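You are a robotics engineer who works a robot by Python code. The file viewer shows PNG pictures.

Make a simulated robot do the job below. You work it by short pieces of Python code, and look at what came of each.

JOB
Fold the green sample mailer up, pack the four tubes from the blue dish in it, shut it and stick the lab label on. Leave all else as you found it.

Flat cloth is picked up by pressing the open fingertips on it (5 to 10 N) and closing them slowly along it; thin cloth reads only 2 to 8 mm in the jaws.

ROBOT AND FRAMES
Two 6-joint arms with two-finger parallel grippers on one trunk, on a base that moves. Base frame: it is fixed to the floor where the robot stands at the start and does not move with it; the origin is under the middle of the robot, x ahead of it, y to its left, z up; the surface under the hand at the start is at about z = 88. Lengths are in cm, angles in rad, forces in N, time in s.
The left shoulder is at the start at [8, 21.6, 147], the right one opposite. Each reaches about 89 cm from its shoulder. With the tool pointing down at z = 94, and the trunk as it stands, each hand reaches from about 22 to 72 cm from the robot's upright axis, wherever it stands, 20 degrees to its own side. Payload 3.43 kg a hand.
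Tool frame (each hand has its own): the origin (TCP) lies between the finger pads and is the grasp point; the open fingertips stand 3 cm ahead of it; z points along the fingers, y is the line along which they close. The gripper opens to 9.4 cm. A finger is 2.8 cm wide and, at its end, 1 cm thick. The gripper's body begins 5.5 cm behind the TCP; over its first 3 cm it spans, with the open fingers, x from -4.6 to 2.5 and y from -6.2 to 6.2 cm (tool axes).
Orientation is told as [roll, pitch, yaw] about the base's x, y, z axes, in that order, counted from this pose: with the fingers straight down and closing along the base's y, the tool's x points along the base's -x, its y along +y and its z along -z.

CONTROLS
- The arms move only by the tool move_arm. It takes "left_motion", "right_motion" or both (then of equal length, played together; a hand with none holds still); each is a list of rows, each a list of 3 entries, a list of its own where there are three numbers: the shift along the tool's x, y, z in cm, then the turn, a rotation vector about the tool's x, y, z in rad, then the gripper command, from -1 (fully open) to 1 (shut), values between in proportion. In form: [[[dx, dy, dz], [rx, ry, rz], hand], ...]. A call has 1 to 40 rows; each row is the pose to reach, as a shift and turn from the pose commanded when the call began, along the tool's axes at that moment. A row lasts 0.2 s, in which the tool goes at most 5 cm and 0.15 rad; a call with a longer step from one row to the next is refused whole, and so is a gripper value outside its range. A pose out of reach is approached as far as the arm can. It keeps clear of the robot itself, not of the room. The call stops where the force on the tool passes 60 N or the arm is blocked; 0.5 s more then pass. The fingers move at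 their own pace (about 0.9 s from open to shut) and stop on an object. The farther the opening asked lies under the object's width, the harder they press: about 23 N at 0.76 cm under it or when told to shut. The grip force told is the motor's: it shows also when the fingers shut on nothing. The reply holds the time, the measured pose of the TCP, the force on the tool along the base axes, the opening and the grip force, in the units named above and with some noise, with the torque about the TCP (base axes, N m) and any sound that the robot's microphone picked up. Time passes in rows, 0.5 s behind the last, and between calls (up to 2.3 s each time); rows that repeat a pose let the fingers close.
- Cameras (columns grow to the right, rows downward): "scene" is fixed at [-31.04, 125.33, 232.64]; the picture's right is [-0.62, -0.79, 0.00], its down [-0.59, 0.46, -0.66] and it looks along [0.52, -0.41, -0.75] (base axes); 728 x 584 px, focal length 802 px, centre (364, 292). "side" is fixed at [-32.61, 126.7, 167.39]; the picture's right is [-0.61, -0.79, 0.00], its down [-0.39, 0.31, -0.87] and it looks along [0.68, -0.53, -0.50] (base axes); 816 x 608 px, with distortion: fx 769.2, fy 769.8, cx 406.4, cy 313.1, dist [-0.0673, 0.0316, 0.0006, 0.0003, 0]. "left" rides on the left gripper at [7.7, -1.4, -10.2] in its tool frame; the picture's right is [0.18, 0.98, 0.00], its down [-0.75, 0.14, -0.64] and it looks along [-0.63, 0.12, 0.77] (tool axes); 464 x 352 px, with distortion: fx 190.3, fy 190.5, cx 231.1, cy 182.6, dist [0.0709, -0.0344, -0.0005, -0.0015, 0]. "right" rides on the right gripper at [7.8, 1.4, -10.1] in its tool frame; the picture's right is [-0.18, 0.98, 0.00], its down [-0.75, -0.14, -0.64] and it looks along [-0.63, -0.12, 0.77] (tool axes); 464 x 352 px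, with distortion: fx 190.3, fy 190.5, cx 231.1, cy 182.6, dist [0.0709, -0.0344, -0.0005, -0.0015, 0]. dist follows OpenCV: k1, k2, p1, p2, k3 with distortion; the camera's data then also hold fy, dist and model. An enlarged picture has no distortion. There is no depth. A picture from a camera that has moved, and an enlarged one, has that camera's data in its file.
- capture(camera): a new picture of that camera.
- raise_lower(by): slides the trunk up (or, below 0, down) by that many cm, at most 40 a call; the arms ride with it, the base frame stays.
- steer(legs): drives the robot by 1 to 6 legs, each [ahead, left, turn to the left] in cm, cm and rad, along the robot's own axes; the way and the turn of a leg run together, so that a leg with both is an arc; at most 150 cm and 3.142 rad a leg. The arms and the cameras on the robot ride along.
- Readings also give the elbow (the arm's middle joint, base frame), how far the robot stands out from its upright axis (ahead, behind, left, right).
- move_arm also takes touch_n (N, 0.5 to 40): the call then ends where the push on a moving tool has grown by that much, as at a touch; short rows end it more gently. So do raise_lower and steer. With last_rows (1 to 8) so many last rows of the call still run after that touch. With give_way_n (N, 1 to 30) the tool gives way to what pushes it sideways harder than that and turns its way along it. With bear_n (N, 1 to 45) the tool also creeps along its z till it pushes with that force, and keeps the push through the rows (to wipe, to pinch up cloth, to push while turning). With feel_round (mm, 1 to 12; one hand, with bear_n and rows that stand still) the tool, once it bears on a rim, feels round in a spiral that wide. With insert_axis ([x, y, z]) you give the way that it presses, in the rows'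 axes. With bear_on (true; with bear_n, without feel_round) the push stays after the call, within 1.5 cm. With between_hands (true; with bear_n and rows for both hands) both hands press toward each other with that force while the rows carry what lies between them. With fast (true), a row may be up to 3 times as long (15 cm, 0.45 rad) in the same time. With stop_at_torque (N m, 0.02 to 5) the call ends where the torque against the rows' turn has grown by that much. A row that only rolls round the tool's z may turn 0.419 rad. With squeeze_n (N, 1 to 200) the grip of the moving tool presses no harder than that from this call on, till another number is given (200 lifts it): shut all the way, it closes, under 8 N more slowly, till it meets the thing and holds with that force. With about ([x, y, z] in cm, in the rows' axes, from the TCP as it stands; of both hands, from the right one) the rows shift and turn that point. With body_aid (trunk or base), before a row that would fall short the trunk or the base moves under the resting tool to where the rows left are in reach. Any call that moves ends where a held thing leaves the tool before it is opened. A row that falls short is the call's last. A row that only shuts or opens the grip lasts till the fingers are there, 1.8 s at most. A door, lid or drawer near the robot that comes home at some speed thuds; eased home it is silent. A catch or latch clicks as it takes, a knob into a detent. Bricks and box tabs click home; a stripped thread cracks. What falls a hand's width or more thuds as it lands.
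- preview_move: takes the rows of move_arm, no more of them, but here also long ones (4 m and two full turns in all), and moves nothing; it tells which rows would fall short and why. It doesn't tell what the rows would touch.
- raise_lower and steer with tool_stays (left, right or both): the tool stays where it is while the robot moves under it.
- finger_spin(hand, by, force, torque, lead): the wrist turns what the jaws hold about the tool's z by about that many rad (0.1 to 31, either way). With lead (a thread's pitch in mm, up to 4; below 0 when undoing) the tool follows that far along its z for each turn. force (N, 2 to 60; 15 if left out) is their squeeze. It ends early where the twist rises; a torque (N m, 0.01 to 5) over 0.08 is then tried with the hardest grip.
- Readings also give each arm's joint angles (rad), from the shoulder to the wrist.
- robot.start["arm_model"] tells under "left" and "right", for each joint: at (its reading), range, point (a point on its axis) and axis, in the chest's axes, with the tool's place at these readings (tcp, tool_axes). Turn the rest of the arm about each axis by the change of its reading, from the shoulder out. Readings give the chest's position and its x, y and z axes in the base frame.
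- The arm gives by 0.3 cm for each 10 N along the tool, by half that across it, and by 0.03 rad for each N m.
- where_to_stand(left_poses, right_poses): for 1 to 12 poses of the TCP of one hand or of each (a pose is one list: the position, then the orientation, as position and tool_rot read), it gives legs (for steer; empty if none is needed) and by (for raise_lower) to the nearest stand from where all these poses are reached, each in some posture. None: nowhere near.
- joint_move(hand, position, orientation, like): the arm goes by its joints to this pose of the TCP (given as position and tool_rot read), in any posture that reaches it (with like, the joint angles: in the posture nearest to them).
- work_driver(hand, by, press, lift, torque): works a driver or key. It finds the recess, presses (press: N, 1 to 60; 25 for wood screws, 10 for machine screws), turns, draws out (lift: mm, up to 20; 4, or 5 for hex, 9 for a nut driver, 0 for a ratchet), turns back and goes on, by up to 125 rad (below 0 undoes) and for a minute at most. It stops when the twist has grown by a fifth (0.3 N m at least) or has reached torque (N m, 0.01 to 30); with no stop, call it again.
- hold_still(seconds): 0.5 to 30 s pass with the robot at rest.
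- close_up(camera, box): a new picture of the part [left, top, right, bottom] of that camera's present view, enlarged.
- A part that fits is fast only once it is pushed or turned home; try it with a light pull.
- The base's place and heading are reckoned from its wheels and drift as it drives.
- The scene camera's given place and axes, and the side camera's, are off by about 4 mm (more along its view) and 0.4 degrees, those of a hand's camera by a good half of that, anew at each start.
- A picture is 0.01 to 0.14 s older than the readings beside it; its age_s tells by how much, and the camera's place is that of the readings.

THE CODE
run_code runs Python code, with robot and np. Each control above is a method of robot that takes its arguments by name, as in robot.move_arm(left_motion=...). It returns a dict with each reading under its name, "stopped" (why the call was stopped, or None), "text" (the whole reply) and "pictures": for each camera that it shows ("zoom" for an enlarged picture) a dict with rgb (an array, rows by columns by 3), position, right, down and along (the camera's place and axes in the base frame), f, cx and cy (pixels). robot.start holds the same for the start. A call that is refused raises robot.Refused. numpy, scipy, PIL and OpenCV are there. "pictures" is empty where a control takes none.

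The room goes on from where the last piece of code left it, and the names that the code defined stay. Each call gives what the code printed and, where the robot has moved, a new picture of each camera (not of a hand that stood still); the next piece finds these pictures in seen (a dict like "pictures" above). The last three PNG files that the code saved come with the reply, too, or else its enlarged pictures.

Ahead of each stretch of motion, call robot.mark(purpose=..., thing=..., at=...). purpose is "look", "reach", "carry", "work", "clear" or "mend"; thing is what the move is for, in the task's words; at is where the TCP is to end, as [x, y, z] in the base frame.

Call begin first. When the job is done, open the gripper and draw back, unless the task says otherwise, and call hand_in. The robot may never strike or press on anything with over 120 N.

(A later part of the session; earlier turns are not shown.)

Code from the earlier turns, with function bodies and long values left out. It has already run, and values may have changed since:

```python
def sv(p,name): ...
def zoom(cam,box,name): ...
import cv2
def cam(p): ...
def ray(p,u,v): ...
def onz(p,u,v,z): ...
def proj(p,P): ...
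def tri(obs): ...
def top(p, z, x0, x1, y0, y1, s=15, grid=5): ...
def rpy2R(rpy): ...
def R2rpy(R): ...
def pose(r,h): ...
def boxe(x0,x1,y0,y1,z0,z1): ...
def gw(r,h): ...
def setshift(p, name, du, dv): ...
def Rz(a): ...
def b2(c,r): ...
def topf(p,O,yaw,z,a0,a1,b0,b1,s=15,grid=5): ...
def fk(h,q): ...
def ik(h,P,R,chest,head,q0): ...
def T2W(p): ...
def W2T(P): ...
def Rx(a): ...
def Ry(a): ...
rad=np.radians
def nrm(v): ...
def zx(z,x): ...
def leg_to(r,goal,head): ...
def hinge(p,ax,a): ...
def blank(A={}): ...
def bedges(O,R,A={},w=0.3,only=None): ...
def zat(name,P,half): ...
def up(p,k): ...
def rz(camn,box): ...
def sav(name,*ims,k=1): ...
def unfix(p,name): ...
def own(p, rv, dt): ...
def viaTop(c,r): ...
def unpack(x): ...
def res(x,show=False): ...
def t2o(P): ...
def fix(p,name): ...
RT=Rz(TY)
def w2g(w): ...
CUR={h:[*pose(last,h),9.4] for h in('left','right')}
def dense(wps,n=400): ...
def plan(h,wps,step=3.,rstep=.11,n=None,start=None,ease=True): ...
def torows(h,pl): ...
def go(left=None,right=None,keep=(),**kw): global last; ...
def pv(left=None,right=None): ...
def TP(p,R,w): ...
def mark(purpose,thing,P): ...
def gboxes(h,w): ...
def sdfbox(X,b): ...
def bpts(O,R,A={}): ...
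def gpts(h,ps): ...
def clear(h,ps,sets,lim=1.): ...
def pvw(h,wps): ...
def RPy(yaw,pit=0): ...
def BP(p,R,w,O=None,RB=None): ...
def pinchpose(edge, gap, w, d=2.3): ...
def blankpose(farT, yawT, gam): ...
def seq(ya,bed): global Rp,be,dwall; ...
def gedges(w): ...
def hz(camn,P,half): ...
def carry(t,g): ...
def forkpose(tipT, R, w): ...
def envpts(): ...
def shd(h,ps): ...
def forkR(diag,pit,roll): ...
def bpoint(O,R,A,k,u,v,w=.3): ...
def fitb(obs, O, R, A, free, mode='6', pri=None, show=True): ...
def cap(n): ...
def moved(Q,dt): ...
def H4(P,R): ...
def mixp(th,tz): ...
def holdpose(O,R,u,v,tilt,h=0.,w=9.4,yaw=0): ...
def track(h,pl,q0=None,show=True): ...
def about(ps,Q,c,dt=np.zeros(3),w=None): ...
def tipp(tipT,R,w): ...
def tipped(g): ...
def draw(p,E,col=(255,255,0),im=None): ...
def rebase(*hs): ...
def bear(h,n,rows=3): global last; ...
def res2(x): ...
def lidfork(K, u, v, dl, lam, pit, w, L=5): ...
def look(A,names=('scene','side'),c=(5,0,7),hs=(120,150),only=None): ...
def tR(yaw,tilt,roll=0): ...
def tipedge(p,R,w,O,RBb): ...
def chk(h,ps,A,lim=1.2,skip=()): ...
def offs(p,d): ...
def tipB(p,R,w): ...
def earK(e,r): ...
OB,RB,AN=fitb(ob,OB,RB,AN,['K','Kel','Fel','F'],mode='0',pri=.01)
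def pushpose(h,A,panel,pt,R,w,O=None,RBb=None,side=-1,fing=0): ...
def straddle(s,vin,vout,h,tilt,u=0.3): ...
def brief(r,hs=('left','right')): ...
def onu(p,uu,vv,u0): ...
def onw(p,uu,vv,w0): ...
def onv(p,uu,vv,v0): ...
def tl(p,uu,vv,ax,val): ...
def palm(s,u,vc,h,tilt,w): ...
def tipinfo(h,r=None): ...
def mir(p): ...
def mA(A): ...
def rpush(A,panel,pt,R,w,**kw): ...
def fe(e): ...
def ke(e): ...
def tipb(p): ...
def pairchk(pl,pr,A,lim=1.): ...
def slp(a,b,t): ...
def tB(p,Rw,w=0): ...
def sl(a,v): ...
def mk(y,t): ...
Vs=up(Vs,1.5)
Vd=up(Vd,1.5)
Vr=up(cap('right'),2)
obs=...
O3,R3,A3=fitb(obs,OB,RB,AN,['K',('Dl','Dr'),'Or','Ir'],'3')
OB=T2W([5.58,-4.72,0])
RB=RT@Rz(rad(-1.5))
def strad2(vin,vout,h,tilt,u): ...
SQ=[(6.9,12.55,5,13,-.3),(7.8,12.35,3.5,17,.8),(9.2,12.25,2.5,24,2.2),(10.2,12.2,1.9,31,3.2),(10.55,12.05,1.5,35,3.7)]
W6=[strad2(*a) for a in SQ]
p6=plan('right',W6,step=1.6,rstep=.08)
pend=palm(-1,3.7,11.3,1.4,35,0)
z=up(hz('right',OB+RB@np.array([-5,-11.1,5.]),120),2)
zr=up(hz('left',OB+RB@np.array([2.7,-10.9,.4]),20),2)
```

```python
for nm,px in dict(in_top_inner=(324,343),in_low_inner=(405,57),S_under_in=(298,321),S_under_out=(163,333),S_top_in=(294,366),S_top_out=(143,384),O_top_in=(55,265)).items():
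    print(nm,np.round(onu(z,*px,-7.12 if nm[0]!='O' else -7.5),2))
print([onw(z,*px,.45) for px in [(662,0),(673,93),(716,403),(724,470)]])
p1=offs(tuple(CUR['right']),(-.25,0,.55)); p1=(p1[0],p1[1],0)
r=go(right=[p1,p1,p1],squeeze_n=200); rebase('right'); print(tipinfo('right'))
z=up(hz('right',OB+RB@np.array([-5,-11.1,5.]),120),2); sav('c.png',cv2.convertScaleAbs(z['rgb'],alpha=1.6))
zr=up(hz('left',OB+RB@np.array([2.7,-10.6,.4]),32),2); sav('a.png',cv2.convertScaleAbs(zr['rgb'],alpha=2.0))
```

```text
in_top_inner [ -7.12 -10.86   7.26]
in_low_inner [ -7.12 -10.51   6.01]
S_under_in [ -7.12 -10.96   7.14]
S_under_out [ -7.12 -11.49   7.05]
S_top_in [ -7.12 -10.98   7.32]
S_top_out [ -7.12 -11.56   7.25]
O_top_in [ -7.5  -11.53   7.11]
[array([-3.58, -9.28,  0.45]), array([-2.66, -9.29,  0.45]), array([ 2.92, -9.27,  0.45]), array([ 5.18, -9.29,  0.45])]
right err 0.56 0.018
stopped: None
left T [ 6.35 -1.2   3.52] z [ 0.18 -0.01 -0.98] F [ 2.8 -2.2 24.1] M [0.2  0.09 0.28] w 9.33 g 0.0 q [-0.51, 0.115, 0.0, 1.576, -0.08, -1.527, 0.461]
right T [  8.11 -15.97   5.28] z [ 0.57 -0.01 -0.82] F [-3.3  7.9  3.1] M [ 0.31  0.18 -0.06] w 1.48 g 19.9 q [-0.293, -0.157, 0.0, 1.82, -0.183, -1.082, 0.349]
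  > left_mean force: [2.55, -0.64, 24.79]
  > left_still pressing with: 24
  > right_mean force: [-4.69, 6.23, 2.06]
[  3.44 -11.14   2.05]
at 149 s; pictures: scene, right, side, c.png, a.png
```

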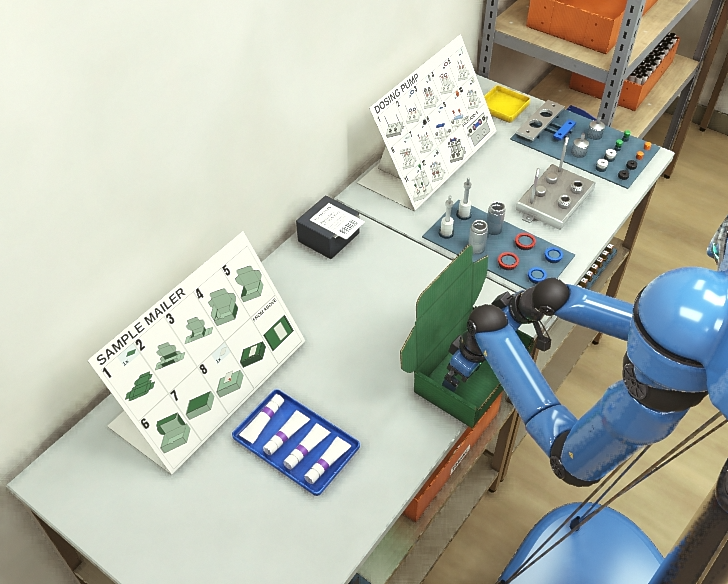

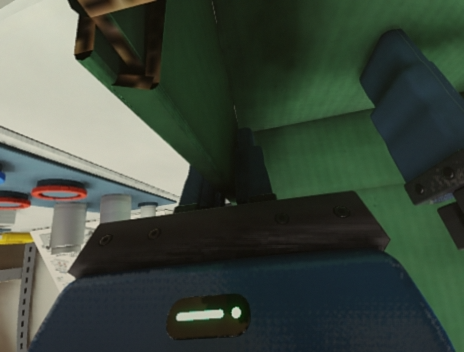

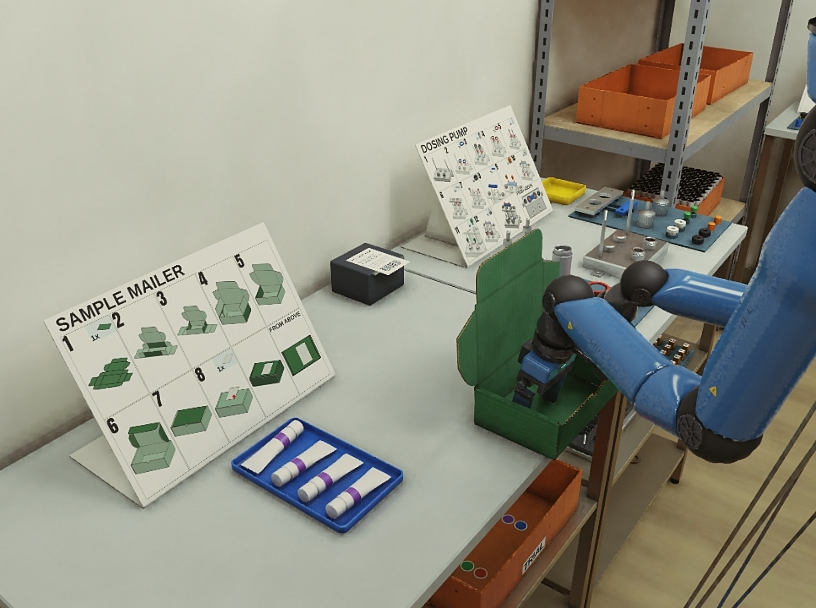

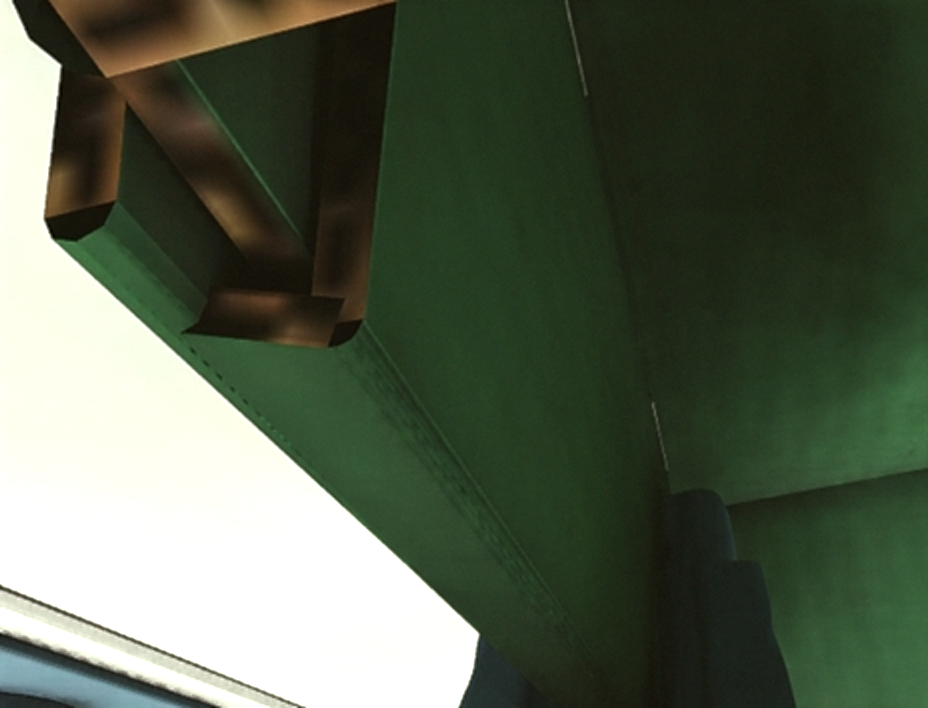

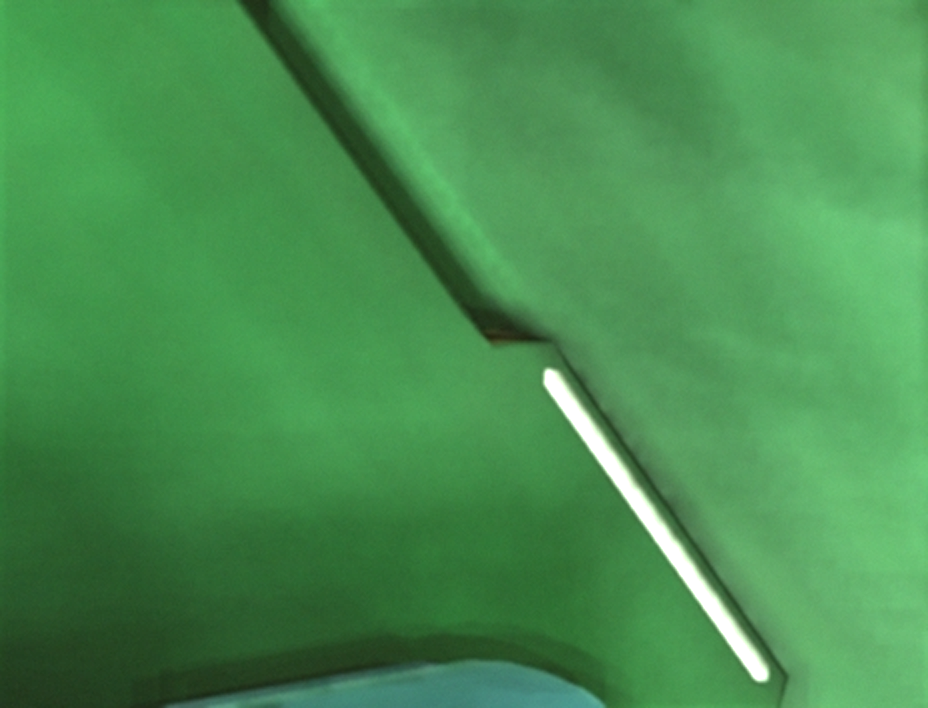

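```python
for nm,px in dict(in_top_inner=(363,320),in_low_inner=(397,3),S_under_in=(343,298),S_under_out=(211,290),S_top_in=(327,346),S_top_out=(184,333),O_top_in=(112,203),O_top_out=(45,218),O_low_out=(62,66)).items():
    print(nm,np.round(onu(z,*px,-7.12 if nm[0]!='O' else -7.5),2))
print([onw(z,*px,.45) for px in [(566,0),(586,95),(653,403),(667,470)]])
print([onw(zr,*px,.45) for px in [(550,378),(762,675)]])
pl_=up(cap('left'),2); zl2=up(hz('left',OB+RB@np.array([3.9,10.9,.3]),50),2); sav('b.png',cv2.convertScaleAbs(zl2['rgb'],alpha=3.0))
print(cap('right').keys())
```

```text
in_top_inner [ -7.12 -10.77   7.34]
in_low_inner [ -7.12 -10.59   5.88]
S_under_in [ -7.12 -10.84   7.23]
S_under_out [ -7.12 -11.35   7.06]
S_top_in [ -7.12 -10.9    7.42]
S_top_out [ -7.12 -11.45   7.22]
O_top_in [ -7.5  -11.4    7.08]
O_top_out [ -7.5  -11.63   7.07]
O_low_out [ -7.5  -11.63   6.41]
[array([ -3.67, -10.25,   0.45]), array([ -2.73, -10.25,   0.45]), array([  2.81, -10.23,   0.45]), array([  5.06, -10.23,   0.45])]
[array([  2.7 , -10.2 ,   0.45]), array([  4.89, -10.2 ,   0.45])]
dict_keys(['position', 'right', 'down', 'along', 'f', 'cx', 'cy', 'fy', 'dist', 'model', 'age_s', 'rgb'])
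at 149 s; pictures: b.png
```

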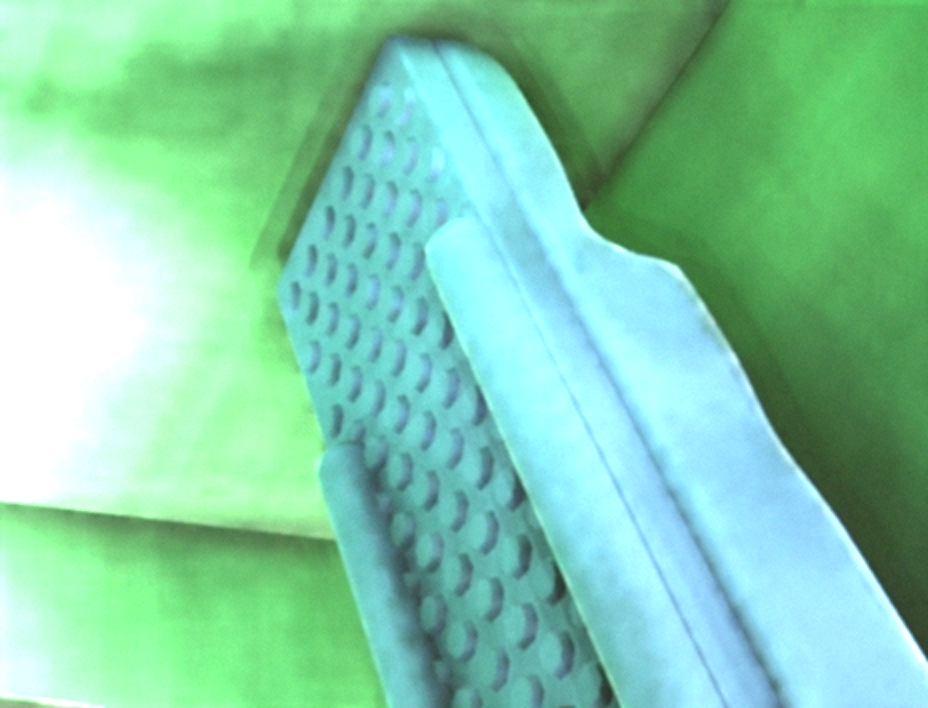

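```python
W7=[palm(-1,3.3,11.05,2.0,34,2.2),palm(-1,3.2,11.05,1.4,31,2.2),palm(-1,3.1,11.05,.95,29,2.2)]
W7+=[(W7[-1][0],W7[-1][1],0)]
print(chk('right',W7[2],AN,1.))
r=go(right=W7,squeeze_n=200); rebase('right'); print(tipinfo('right'))
z=up(hz('right',OB+RB@np.array([-5,-11.1,5.]),120),2); sav('c.png',cv2.convertScaleAbs(z['rgb'],alpha=1.6))
zr=up(hz('left',OB+RB@np.array([2.7,-10.6,.4]),32),2); sav('a.png',cv2.convertScaleAbs(zr['rgb'],alpha=2.0))
```

```text
['base/tipP:0.7', 'Ker/finM:0.6', 'Or/finM:0.4', 'Sr/finM:0.4', 'Ir/body:0.5', 'table:0.9']
right err 0.21 0.005
stopped: None
left T [ 6.35 -1.2   3.51] z [ 0.18 -0.01 -0.98] F [ 2.1 -0.6 24.9] M [0.17 0.15 0.26] w 9.33 g 0.0 q [-0.508, 0.115, 0.0, 1.578, -0.08, -1.529, 0.459]
right T [  8.1  -16.02   4.11] z [ 0.48 -0.02 -0.88] F [1.  0.7 0.4] M [ 0.12 -0.03  0.  ] w 1.32 g 23.6 q [-0.286, -0.105, 0.0, 1.775, -0.157, -1.196, 0.321]
  > left_still pressing with: 24
[  3.08 -11.24   0.83]
at 151 s; pictures: scene, right, side, c.png, a.png
```

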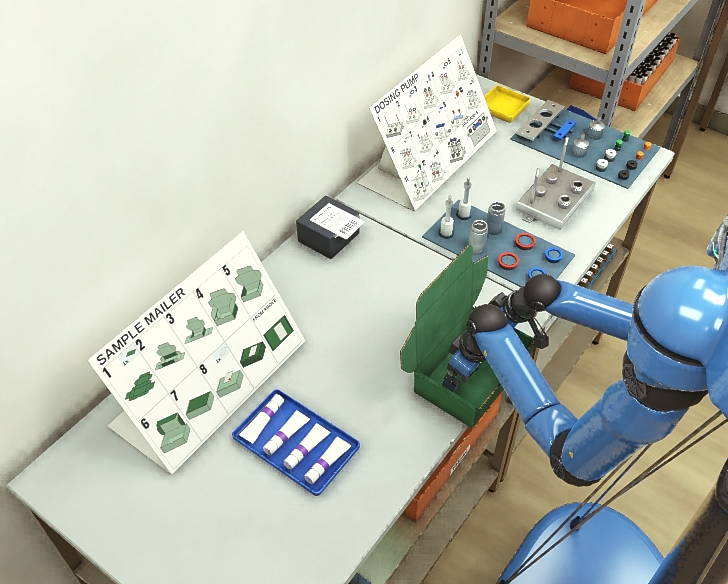

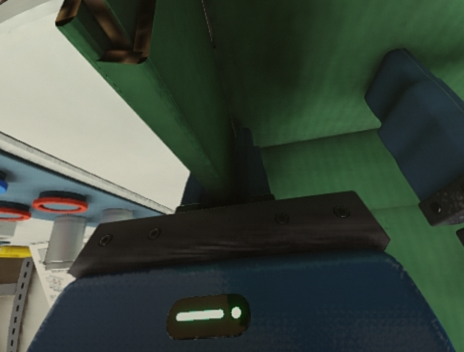

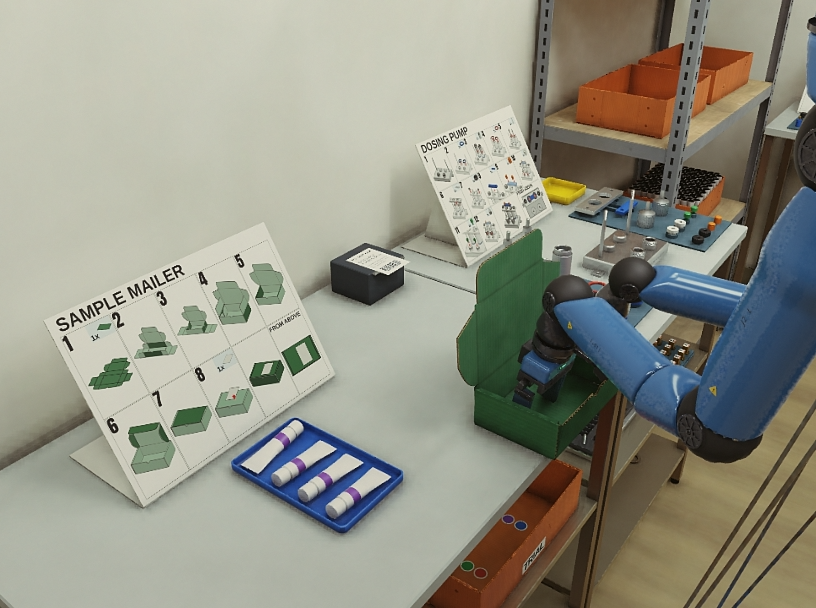

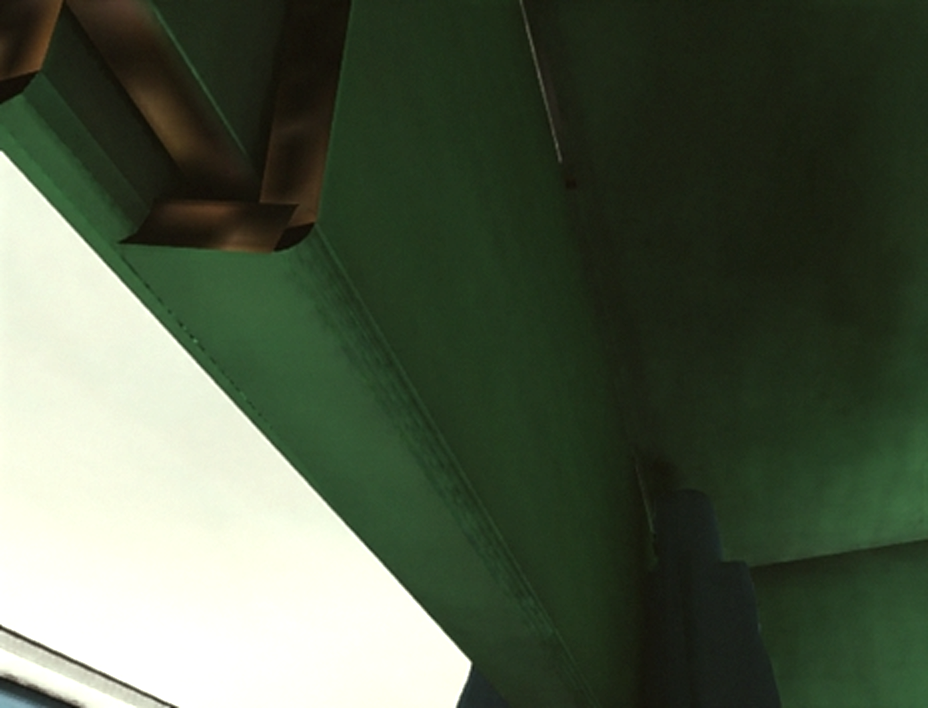

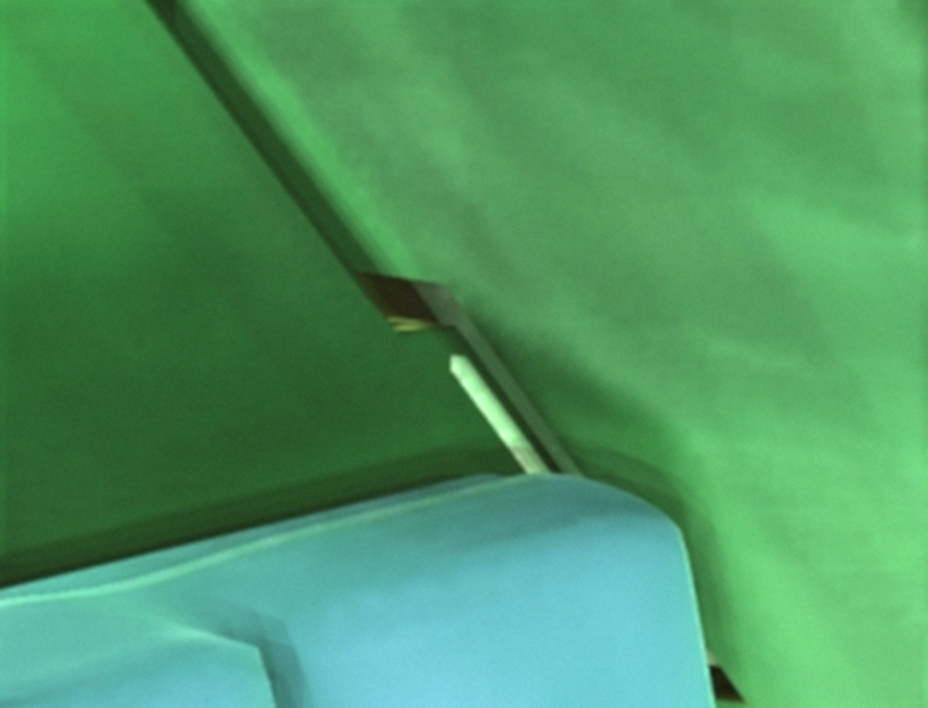

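```python
pa=palm(-1,3.5,11.24,.95,34.5,0); c=pa[0]+pa[1]@np.array([2.5,0,-5.5]); print((RB.T@(c-OB)).round(2))
pb=about(pa,RB@Ry(-rad(2))@RB.T,c,RB@np.array([-.1,-.1,-2.2]),0)
r=go(right=plan('right',[pa],n=2,ease=False)+plan('right',[pb],n=4,start=pa),squeeze_n=7,keep=('right',)); print(tipinfo('right'))
z=up(hz('right',OB+RB@np.array([-5,-11.1,5.]),120),2); sav('c.png',cv2.convertScaleAbs(z['rgb'],alpha=1.6))
zr=up(hz('left',OB+RB@np.array([2.7,-10.6,.4]),32),2); sav('a.png',cv2.convertScaleAbs(zr['rgb'],alpha=2.0))
```

```text
[ -2.26 -11.24   7.3 ]
right err 1.75 0.03
stopped: None
left T [ 6.32 -1.2   3.52] z [ 0.19 -0.01 -0.98] F [ 5.8 -0.3 24.3] M [ 0.17 -0.01  0.25] w 9.33 g 0.1 q [-0.51, 0.115, 0.0, 1.571, -0.084, -1.517, 0.459]
right T [  8.17 -15.91   3.91] z [ 0.57 -0.02 -0.82] F [-0.7 -0.6 39.5] M [-0.02  1.76 -0.11] w 1.37 g 6.7 q [-0.3, -0.14, 0.0, 1.761, -0.209, -1.052, 0.363]
  > left_still pressing with: 24
  > heard: click, click
[  3.49 -11.14   0.68]
at 153 s; pictures: scene, right, side, c.png, a.png
```

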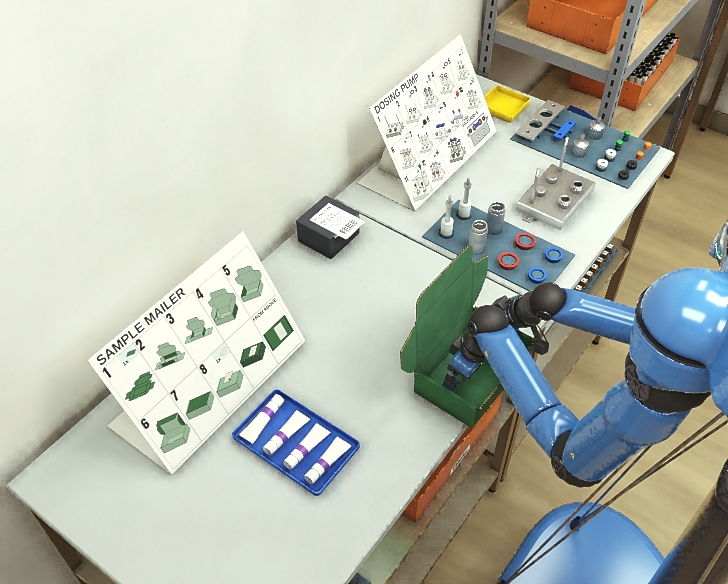

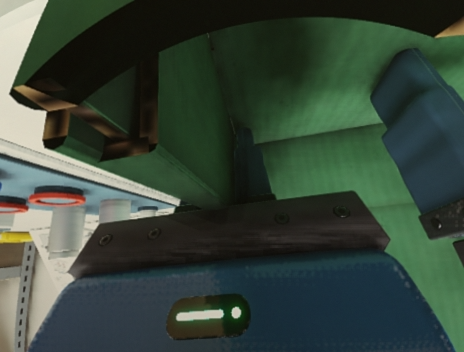

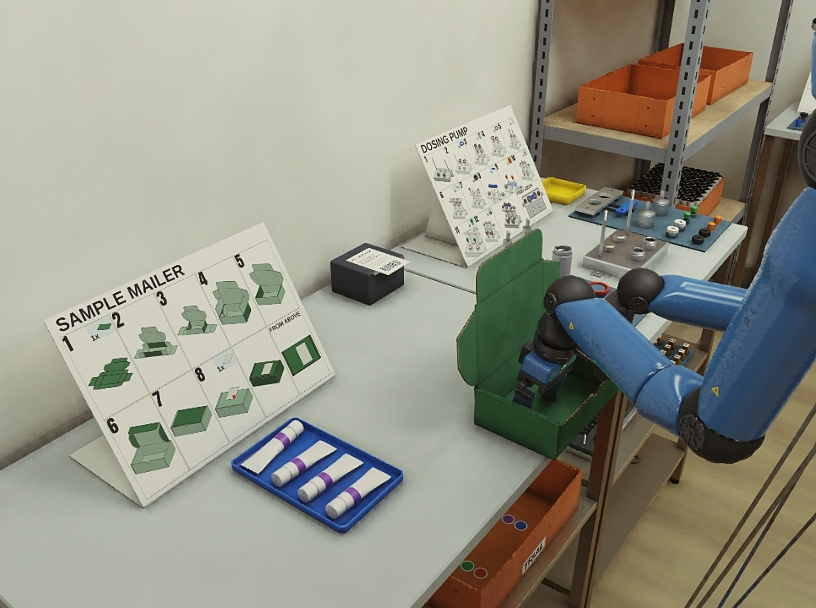

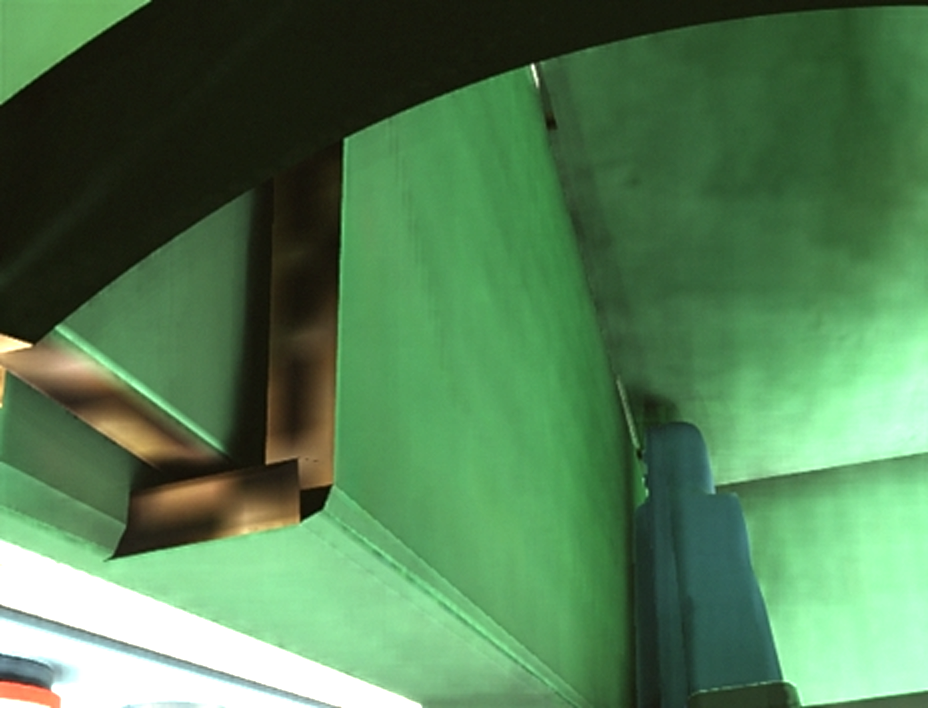

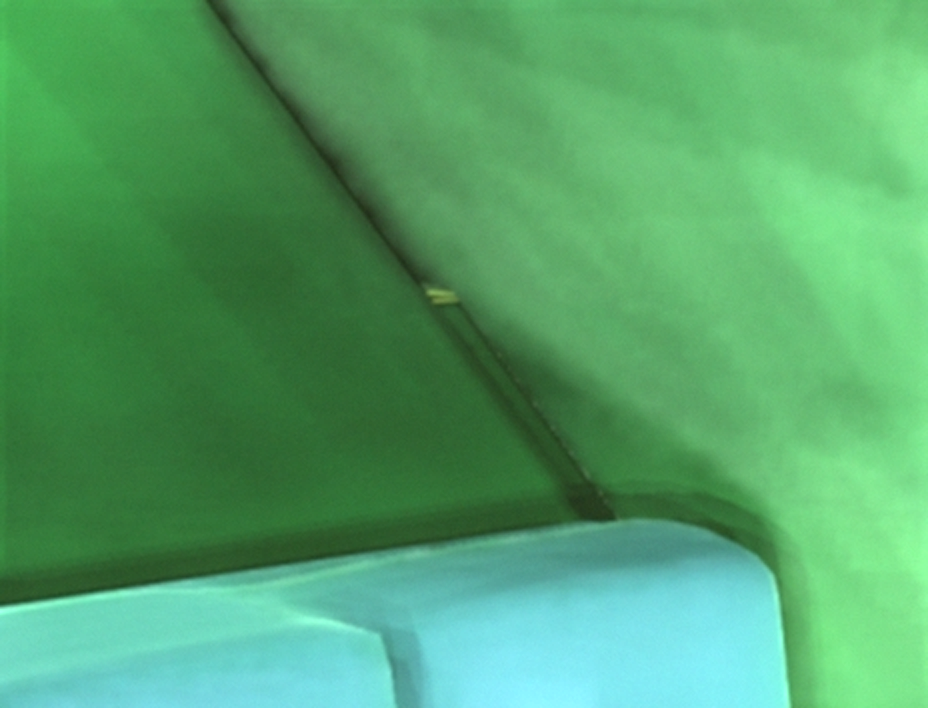

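```python
def edgeB(p,R,w): return (OB+RB@(np.array(p,float)-R@np.array([1.35,0,3])),RB@R,w)
rebase('left'); CUR['left'][0]=CUR['left'][0]-np.array([0,0,.9])
Rp=Rx(rad(10))@tR(0,10)
LW=[edgeB((0,3.6,3.2),tR(0,11),6.5),edgeB((0,5.8,7.7),Rx(rad(3))@tR(0,13),2),edgeB((0,9,9),Rx(rad(8))@tR(0,13),0),edgeB((0,10.85,7.9),Rp,0)]
pl=plan('left',LW,step=3.)
pr=plan('right',[offs(tuple(CUR['right']),(.1,.05,.6))],n=2)
pairchk(pl,pr,AN); pv(left=pl,right=pr)
```

```text
0 L [1.3 3.5 1. ] 8.4 ['base/tipM:0.4', 'table:0.7'] R [  4.8 -11.3   0.1] 0.0 ['base/tipP:-0.5', 'F/cam:-0.1', 'Ker/finM:-0.3', 'Fer/body:-0.7', 'Or/body:-1.4', 'Sr/body:-1.4', 'Ir/body:-1.4', 'table:-0.8']
1 L [1.3 3.6 3.5] 6.5 [] R [  4.8 -11.3   0.4] 0.0 ['base/tipM:-0.5', 'F/cam:-0.1', 'Ker/finM:-0.3', 'Fer/body:-0.5', 'Or/body:-1.1', 'Sr/body:-1.2', 'Ir/body:-1.2', 'table:-0.5']
2 L [1.3 4.3 6. ] 4.3 [] R [  4.8 -11.3   0.4] 0.0 ['base/tipM:-0.5', 'F/cam:-0.1', 'Ker/finM:-0.3', 'Fer/body:-0.5', 'Or/body:-1.1', 'Sr/body:-1.2', 'Ir/body:-1.2', 'table:-0.5']
3 L [1.3 5.8 8. ] 2.0 [] R [  4.8 -11.3   0.4] 0.0 ['base/tipM:-0.5', 'F/cam:-0.1', 'Ker/finM:-0.3', 'Fer/body:-0.5', 'Or/body:-1.1', 'Sr/body:-1.2', 'Ir/body:-1.2', 'table:-0.5']
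4 L [1.3 8.3 9.2] 0.4 [] R [  4.8 -11.3   0.4] 0.0 ['base/tipM:-0.5', 'F/cam:-0.1', 'Ker/finM:-0.3', 'Fer/body:-0.5', 'Or/body:-1.1', 'Sr/body:-1.2', 'Ir/body:-1.2', 'table:-0.5']
5 L [ 1.3 10.2  8.8] 0.0 [] R [  4.8 -11.3   0.4] 0.0 ['base/tipM:-0.5', 'F/cam:-0.1', 'Ker/finM:-0.3', 'Fer/body:-0.5', 'Or/body:-1.1', 'Sr/body:-1.2', 'Ir/body:-1.2', 'table:-0.5']
6 L [ 1.3 10.8  8.1] 0.0 ['Ol/tipP:0.7', 'Sl/tipM:0.6', 'Il/tipM:0.6'] R [  4.8 -11.3   0.4] 0.0 ['base/tipM:-0.5', 'F/cam:-0.1', 'Ker/finM:-0.3', 'Fer/body:-0.5', 'Or/body:-1.1', 'Sr/body:-1.2', 'Ir/body:-1.2', 'table:-0.5']
7 rows: every row is in reach
at 153 s; pictures: scene, side
```

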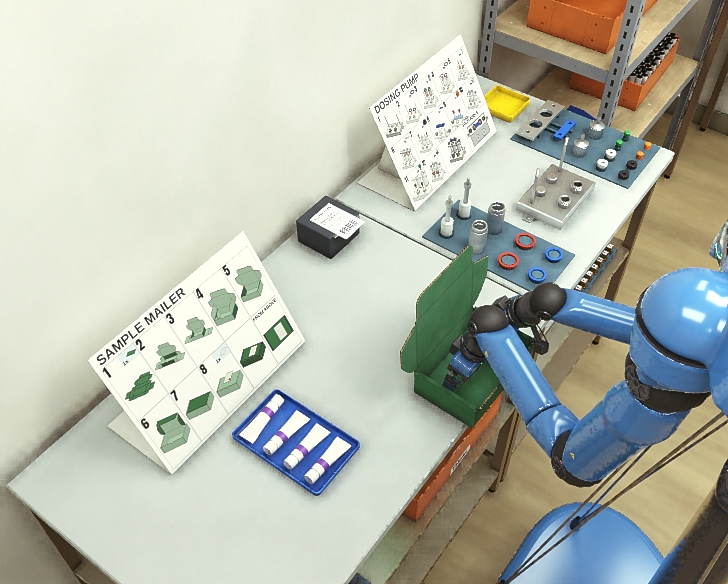

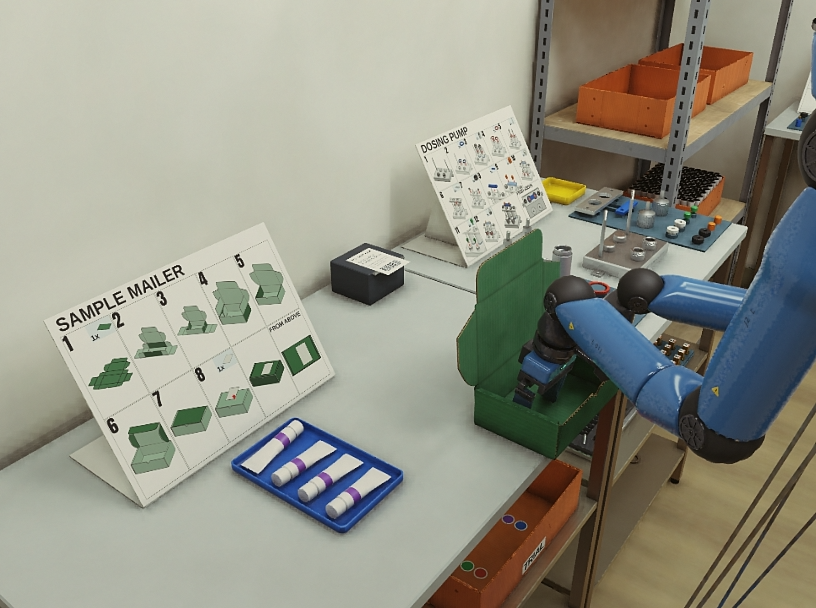

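```python
mark('mend','left rim of the mailer (tabs not yet clicked)',LW[-1][0])
r=go(left=pl,right=pr,squeeze_n=200,keep=('right',)); rebase('left'); print(tipinfo('left'),tipinfo('right'))
p=up(cap('left'),2); sav('a.png',draw(p,bedges(OB,RB,AN,w=.15),(255,0,0)))
zr=up(hz('left',OB+RB@np.array([-3.5,10.9,.4]),40),2); sav('b.png',cv2.convertScaleAbs(zr['rgb'],alpha=1.5))
sav('c.png',zat('side',OB+RB@np.array([0,11,6.]),68))
```

```text
left err 0.64 0.02
right err 1.16 0.033
stopped: None
left T [ 6.72  5.95 10.54] z [ 0.16  0.17 -0.97] F [0.1 0.6 0.2] M [ 0.03  0.   -0.02] w 0.0 g 17.8 q [-0.422, 0.117, 0.0, 1.787, -0.225, -1.822, 0.319]
right T [  8.17 -15.91   3.91] z [ 0.57 -0.02 -0.82] F [-5.7 -0.3 26.7] M [0.08 1.43 0.2 ] w 1.32 g 22.2 q [-0.302, -0.143, 0.0, 1.768, -0.209, -1.056, 0.361]
[-1.000e-02  1.126e+01  7.420e+00] [  3.48 -11.15   0.67]
at 155 s; pictures: scene, left, side, a.png, b.png, c.png
```

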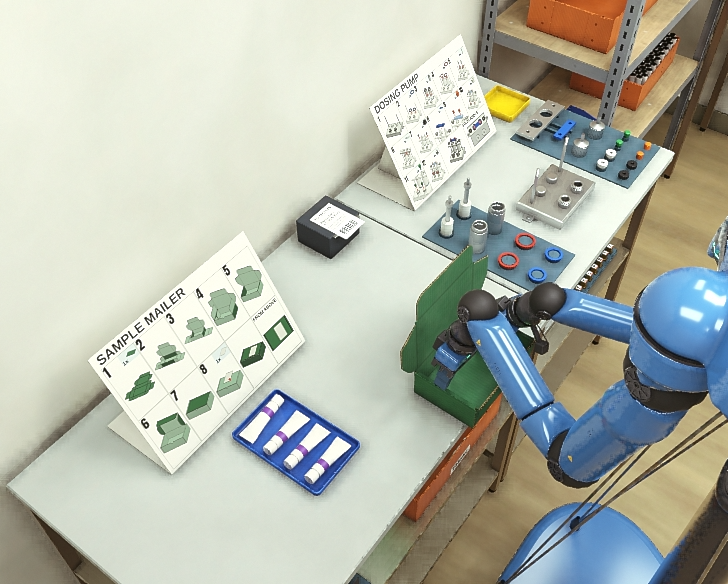

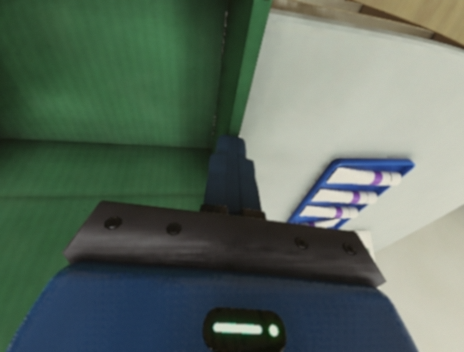

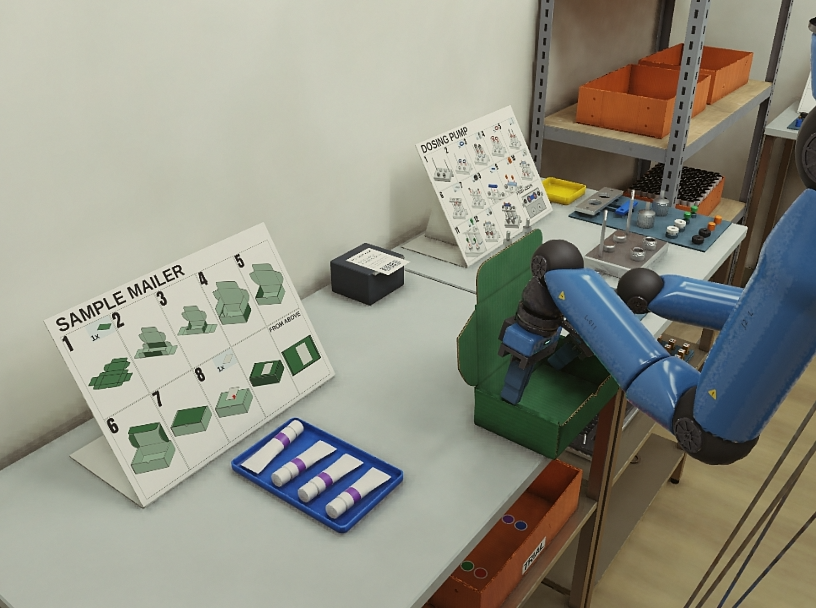

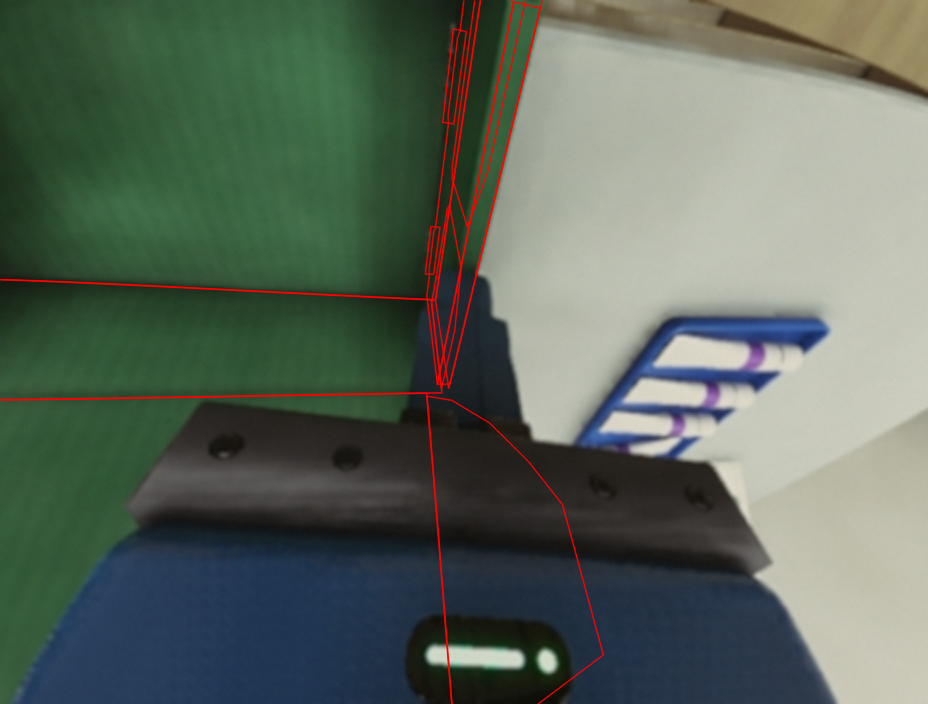

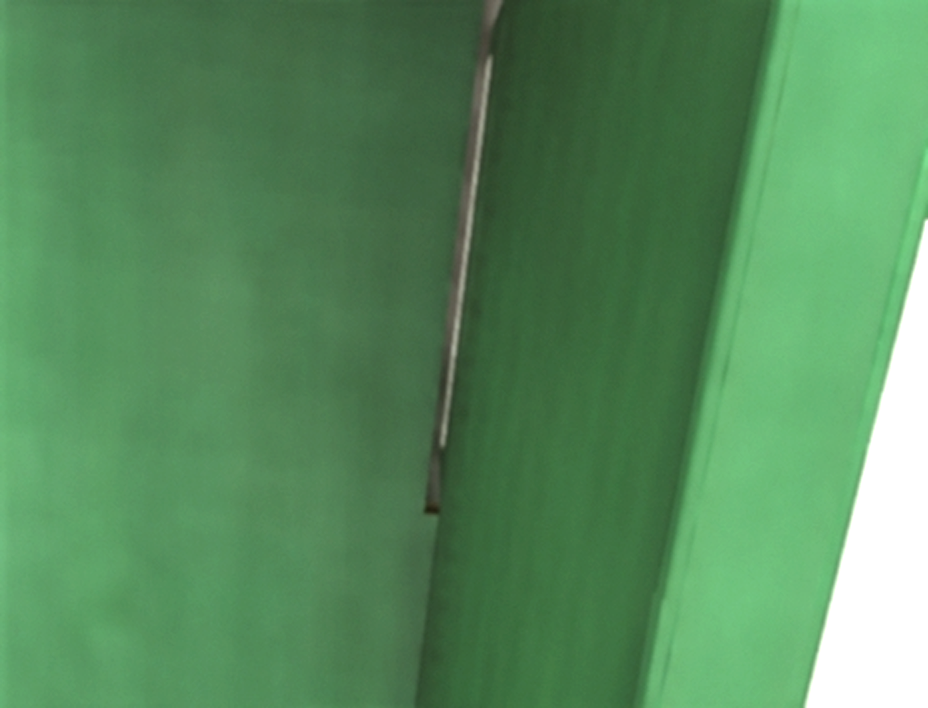

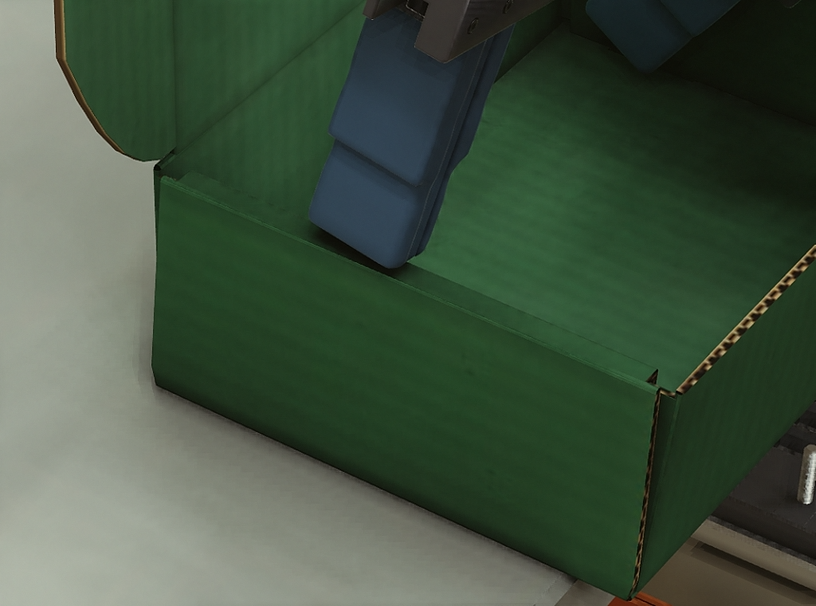

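```python
pa=offs(tuple(CUR['left']),(0,-.5,.05)); pb=offs(pa,(0,0,-2.1))
r=go(left=[pa]+plan('left',[pb],n=4,start=pa),keep=('left',)); print(tipinfo('left'))
zr=up(hz('left',OB+RB@np.array([-3.5,10.9,.4]),40),2); sav('b.png',cv2.convertScaleAbs(zr['rgb'],alpha=1.5))
zr=up(hz('right',OB+RB@np.array([3.5,10.9,.4]),40),2); sav('a.png',cv2.convertScaleAbs(zr['rgb'],alpha=2.5))
```

```text
left err 1.53 0.007
stopped: None
left T [6.57 5.09 9.97] z [ 0.17  0.17 -0.97] F [-1.3  4.3 31.8] M [ 0.42  0.31 -0.05] w 0.0 g 17.9 q [-0.44, 0.12, 0.0, 1.761, -0.236, -1.805, 0.34]
right T [  8.18 -15.9    3.91] z [ 0.57 -0.02 -0.82] F [-0.  -1.2 22.8] M [-0.05  0.83 -0.22] w 1.32 g 23.3 q [-0.298, -0.138, 0.0, 1.759, -0.208, -1.054, 0.358]
[-0.12 10.41  6.84]
at 156 s; pictures: scene, left, side, b.png, a.png
```

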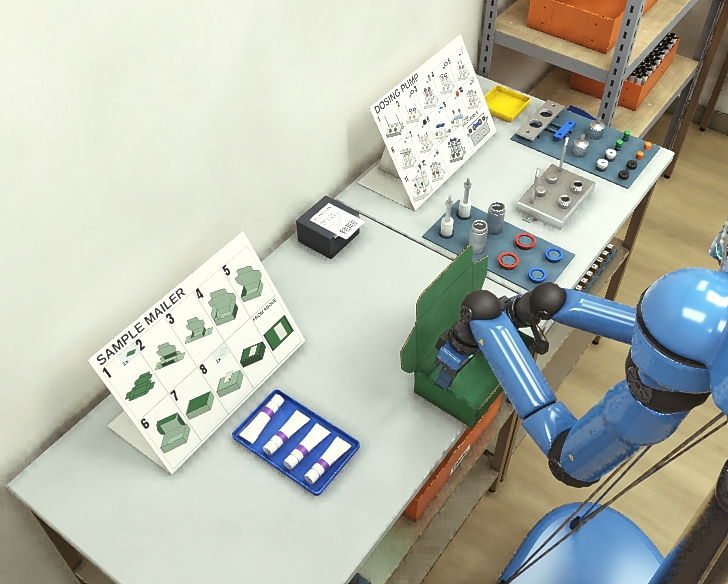

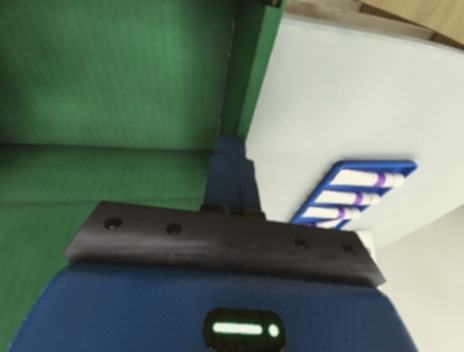

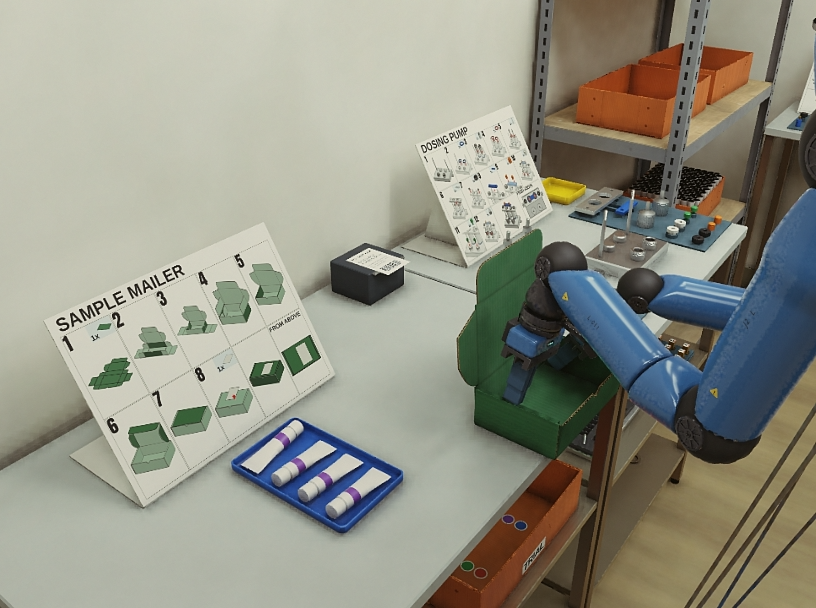

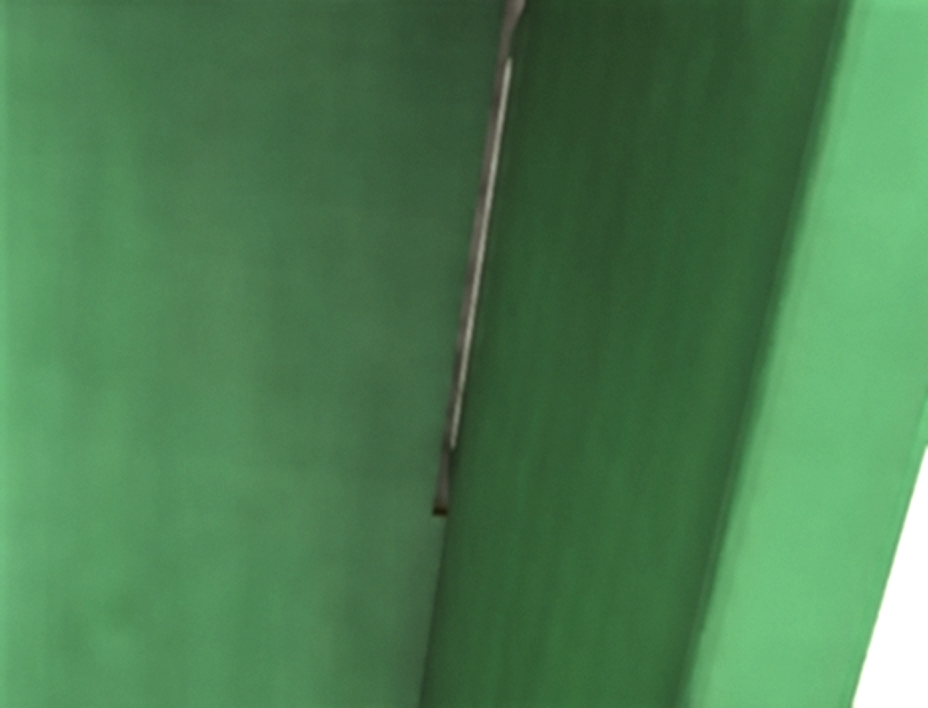

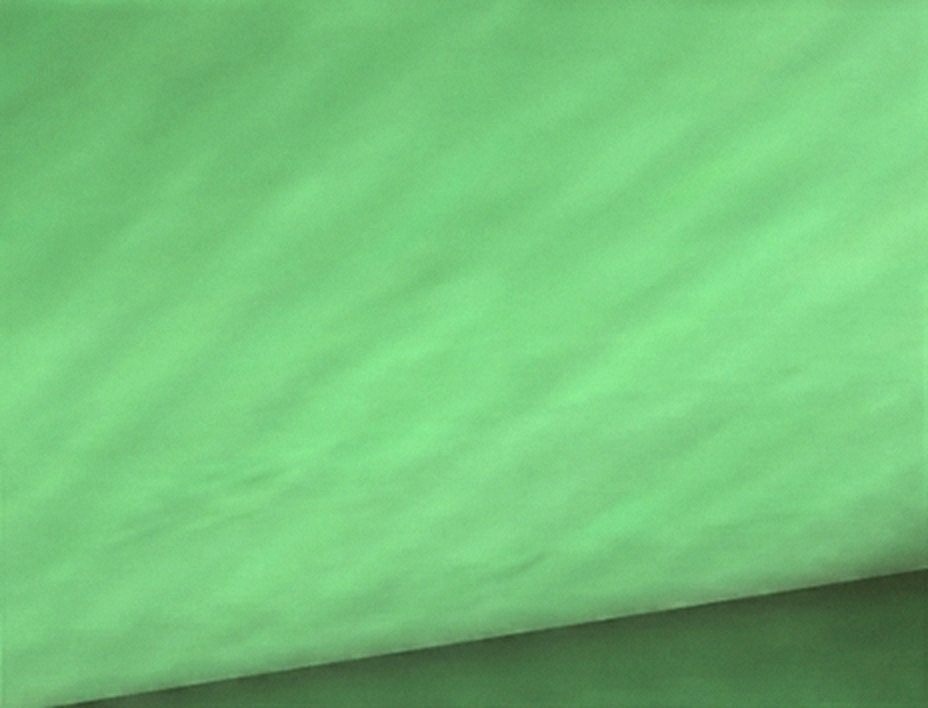

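```python
pb=offs(tuple(CUR['left']),(0,.15,-.85))
r=go(left=plan('left',[pb],n=3),keep=('left',)); print(tipinfo('left'))
zr=up(hz('left',OB+RB@np.array([-3.5,10.9,.4]),40),2); sav('b.png',cv2.convertScaleAbs(zr['rgb'],alpha=1.5))
sav('c.png',cv2.convertScaleAbs(zat('side',OB+RB@np.array([-5,11,6.]),40)['rgb'],alpha=1.6))
```

```text
left err 2.34 0.016
stopped: None
left T [6.57 5.08 9.92] z [ 0.17  0.18 -0.97] F [-4.7  4.1 53.6] M [ 0.63  0.62 -0.01] w 0.0 g 17.7 q [-0.442, 0.124, 0.0, 1.754, -0.243, -1.801, 0.34]
right T [  8.17 -15.9    3.91] z [ 0.57 -0.02 -0.82] F [ 3.2 -1.  20.4] M [-0.01  0.87 -0.16] w 1.32 g 23.0 q [-0.298, -0.134, 0.0, 1.756, -0.206, -1.054, 0.358]
[-0.11 10.43  6.8 ]
at 157 s; pictures: scene, side, b.png, c.png
```

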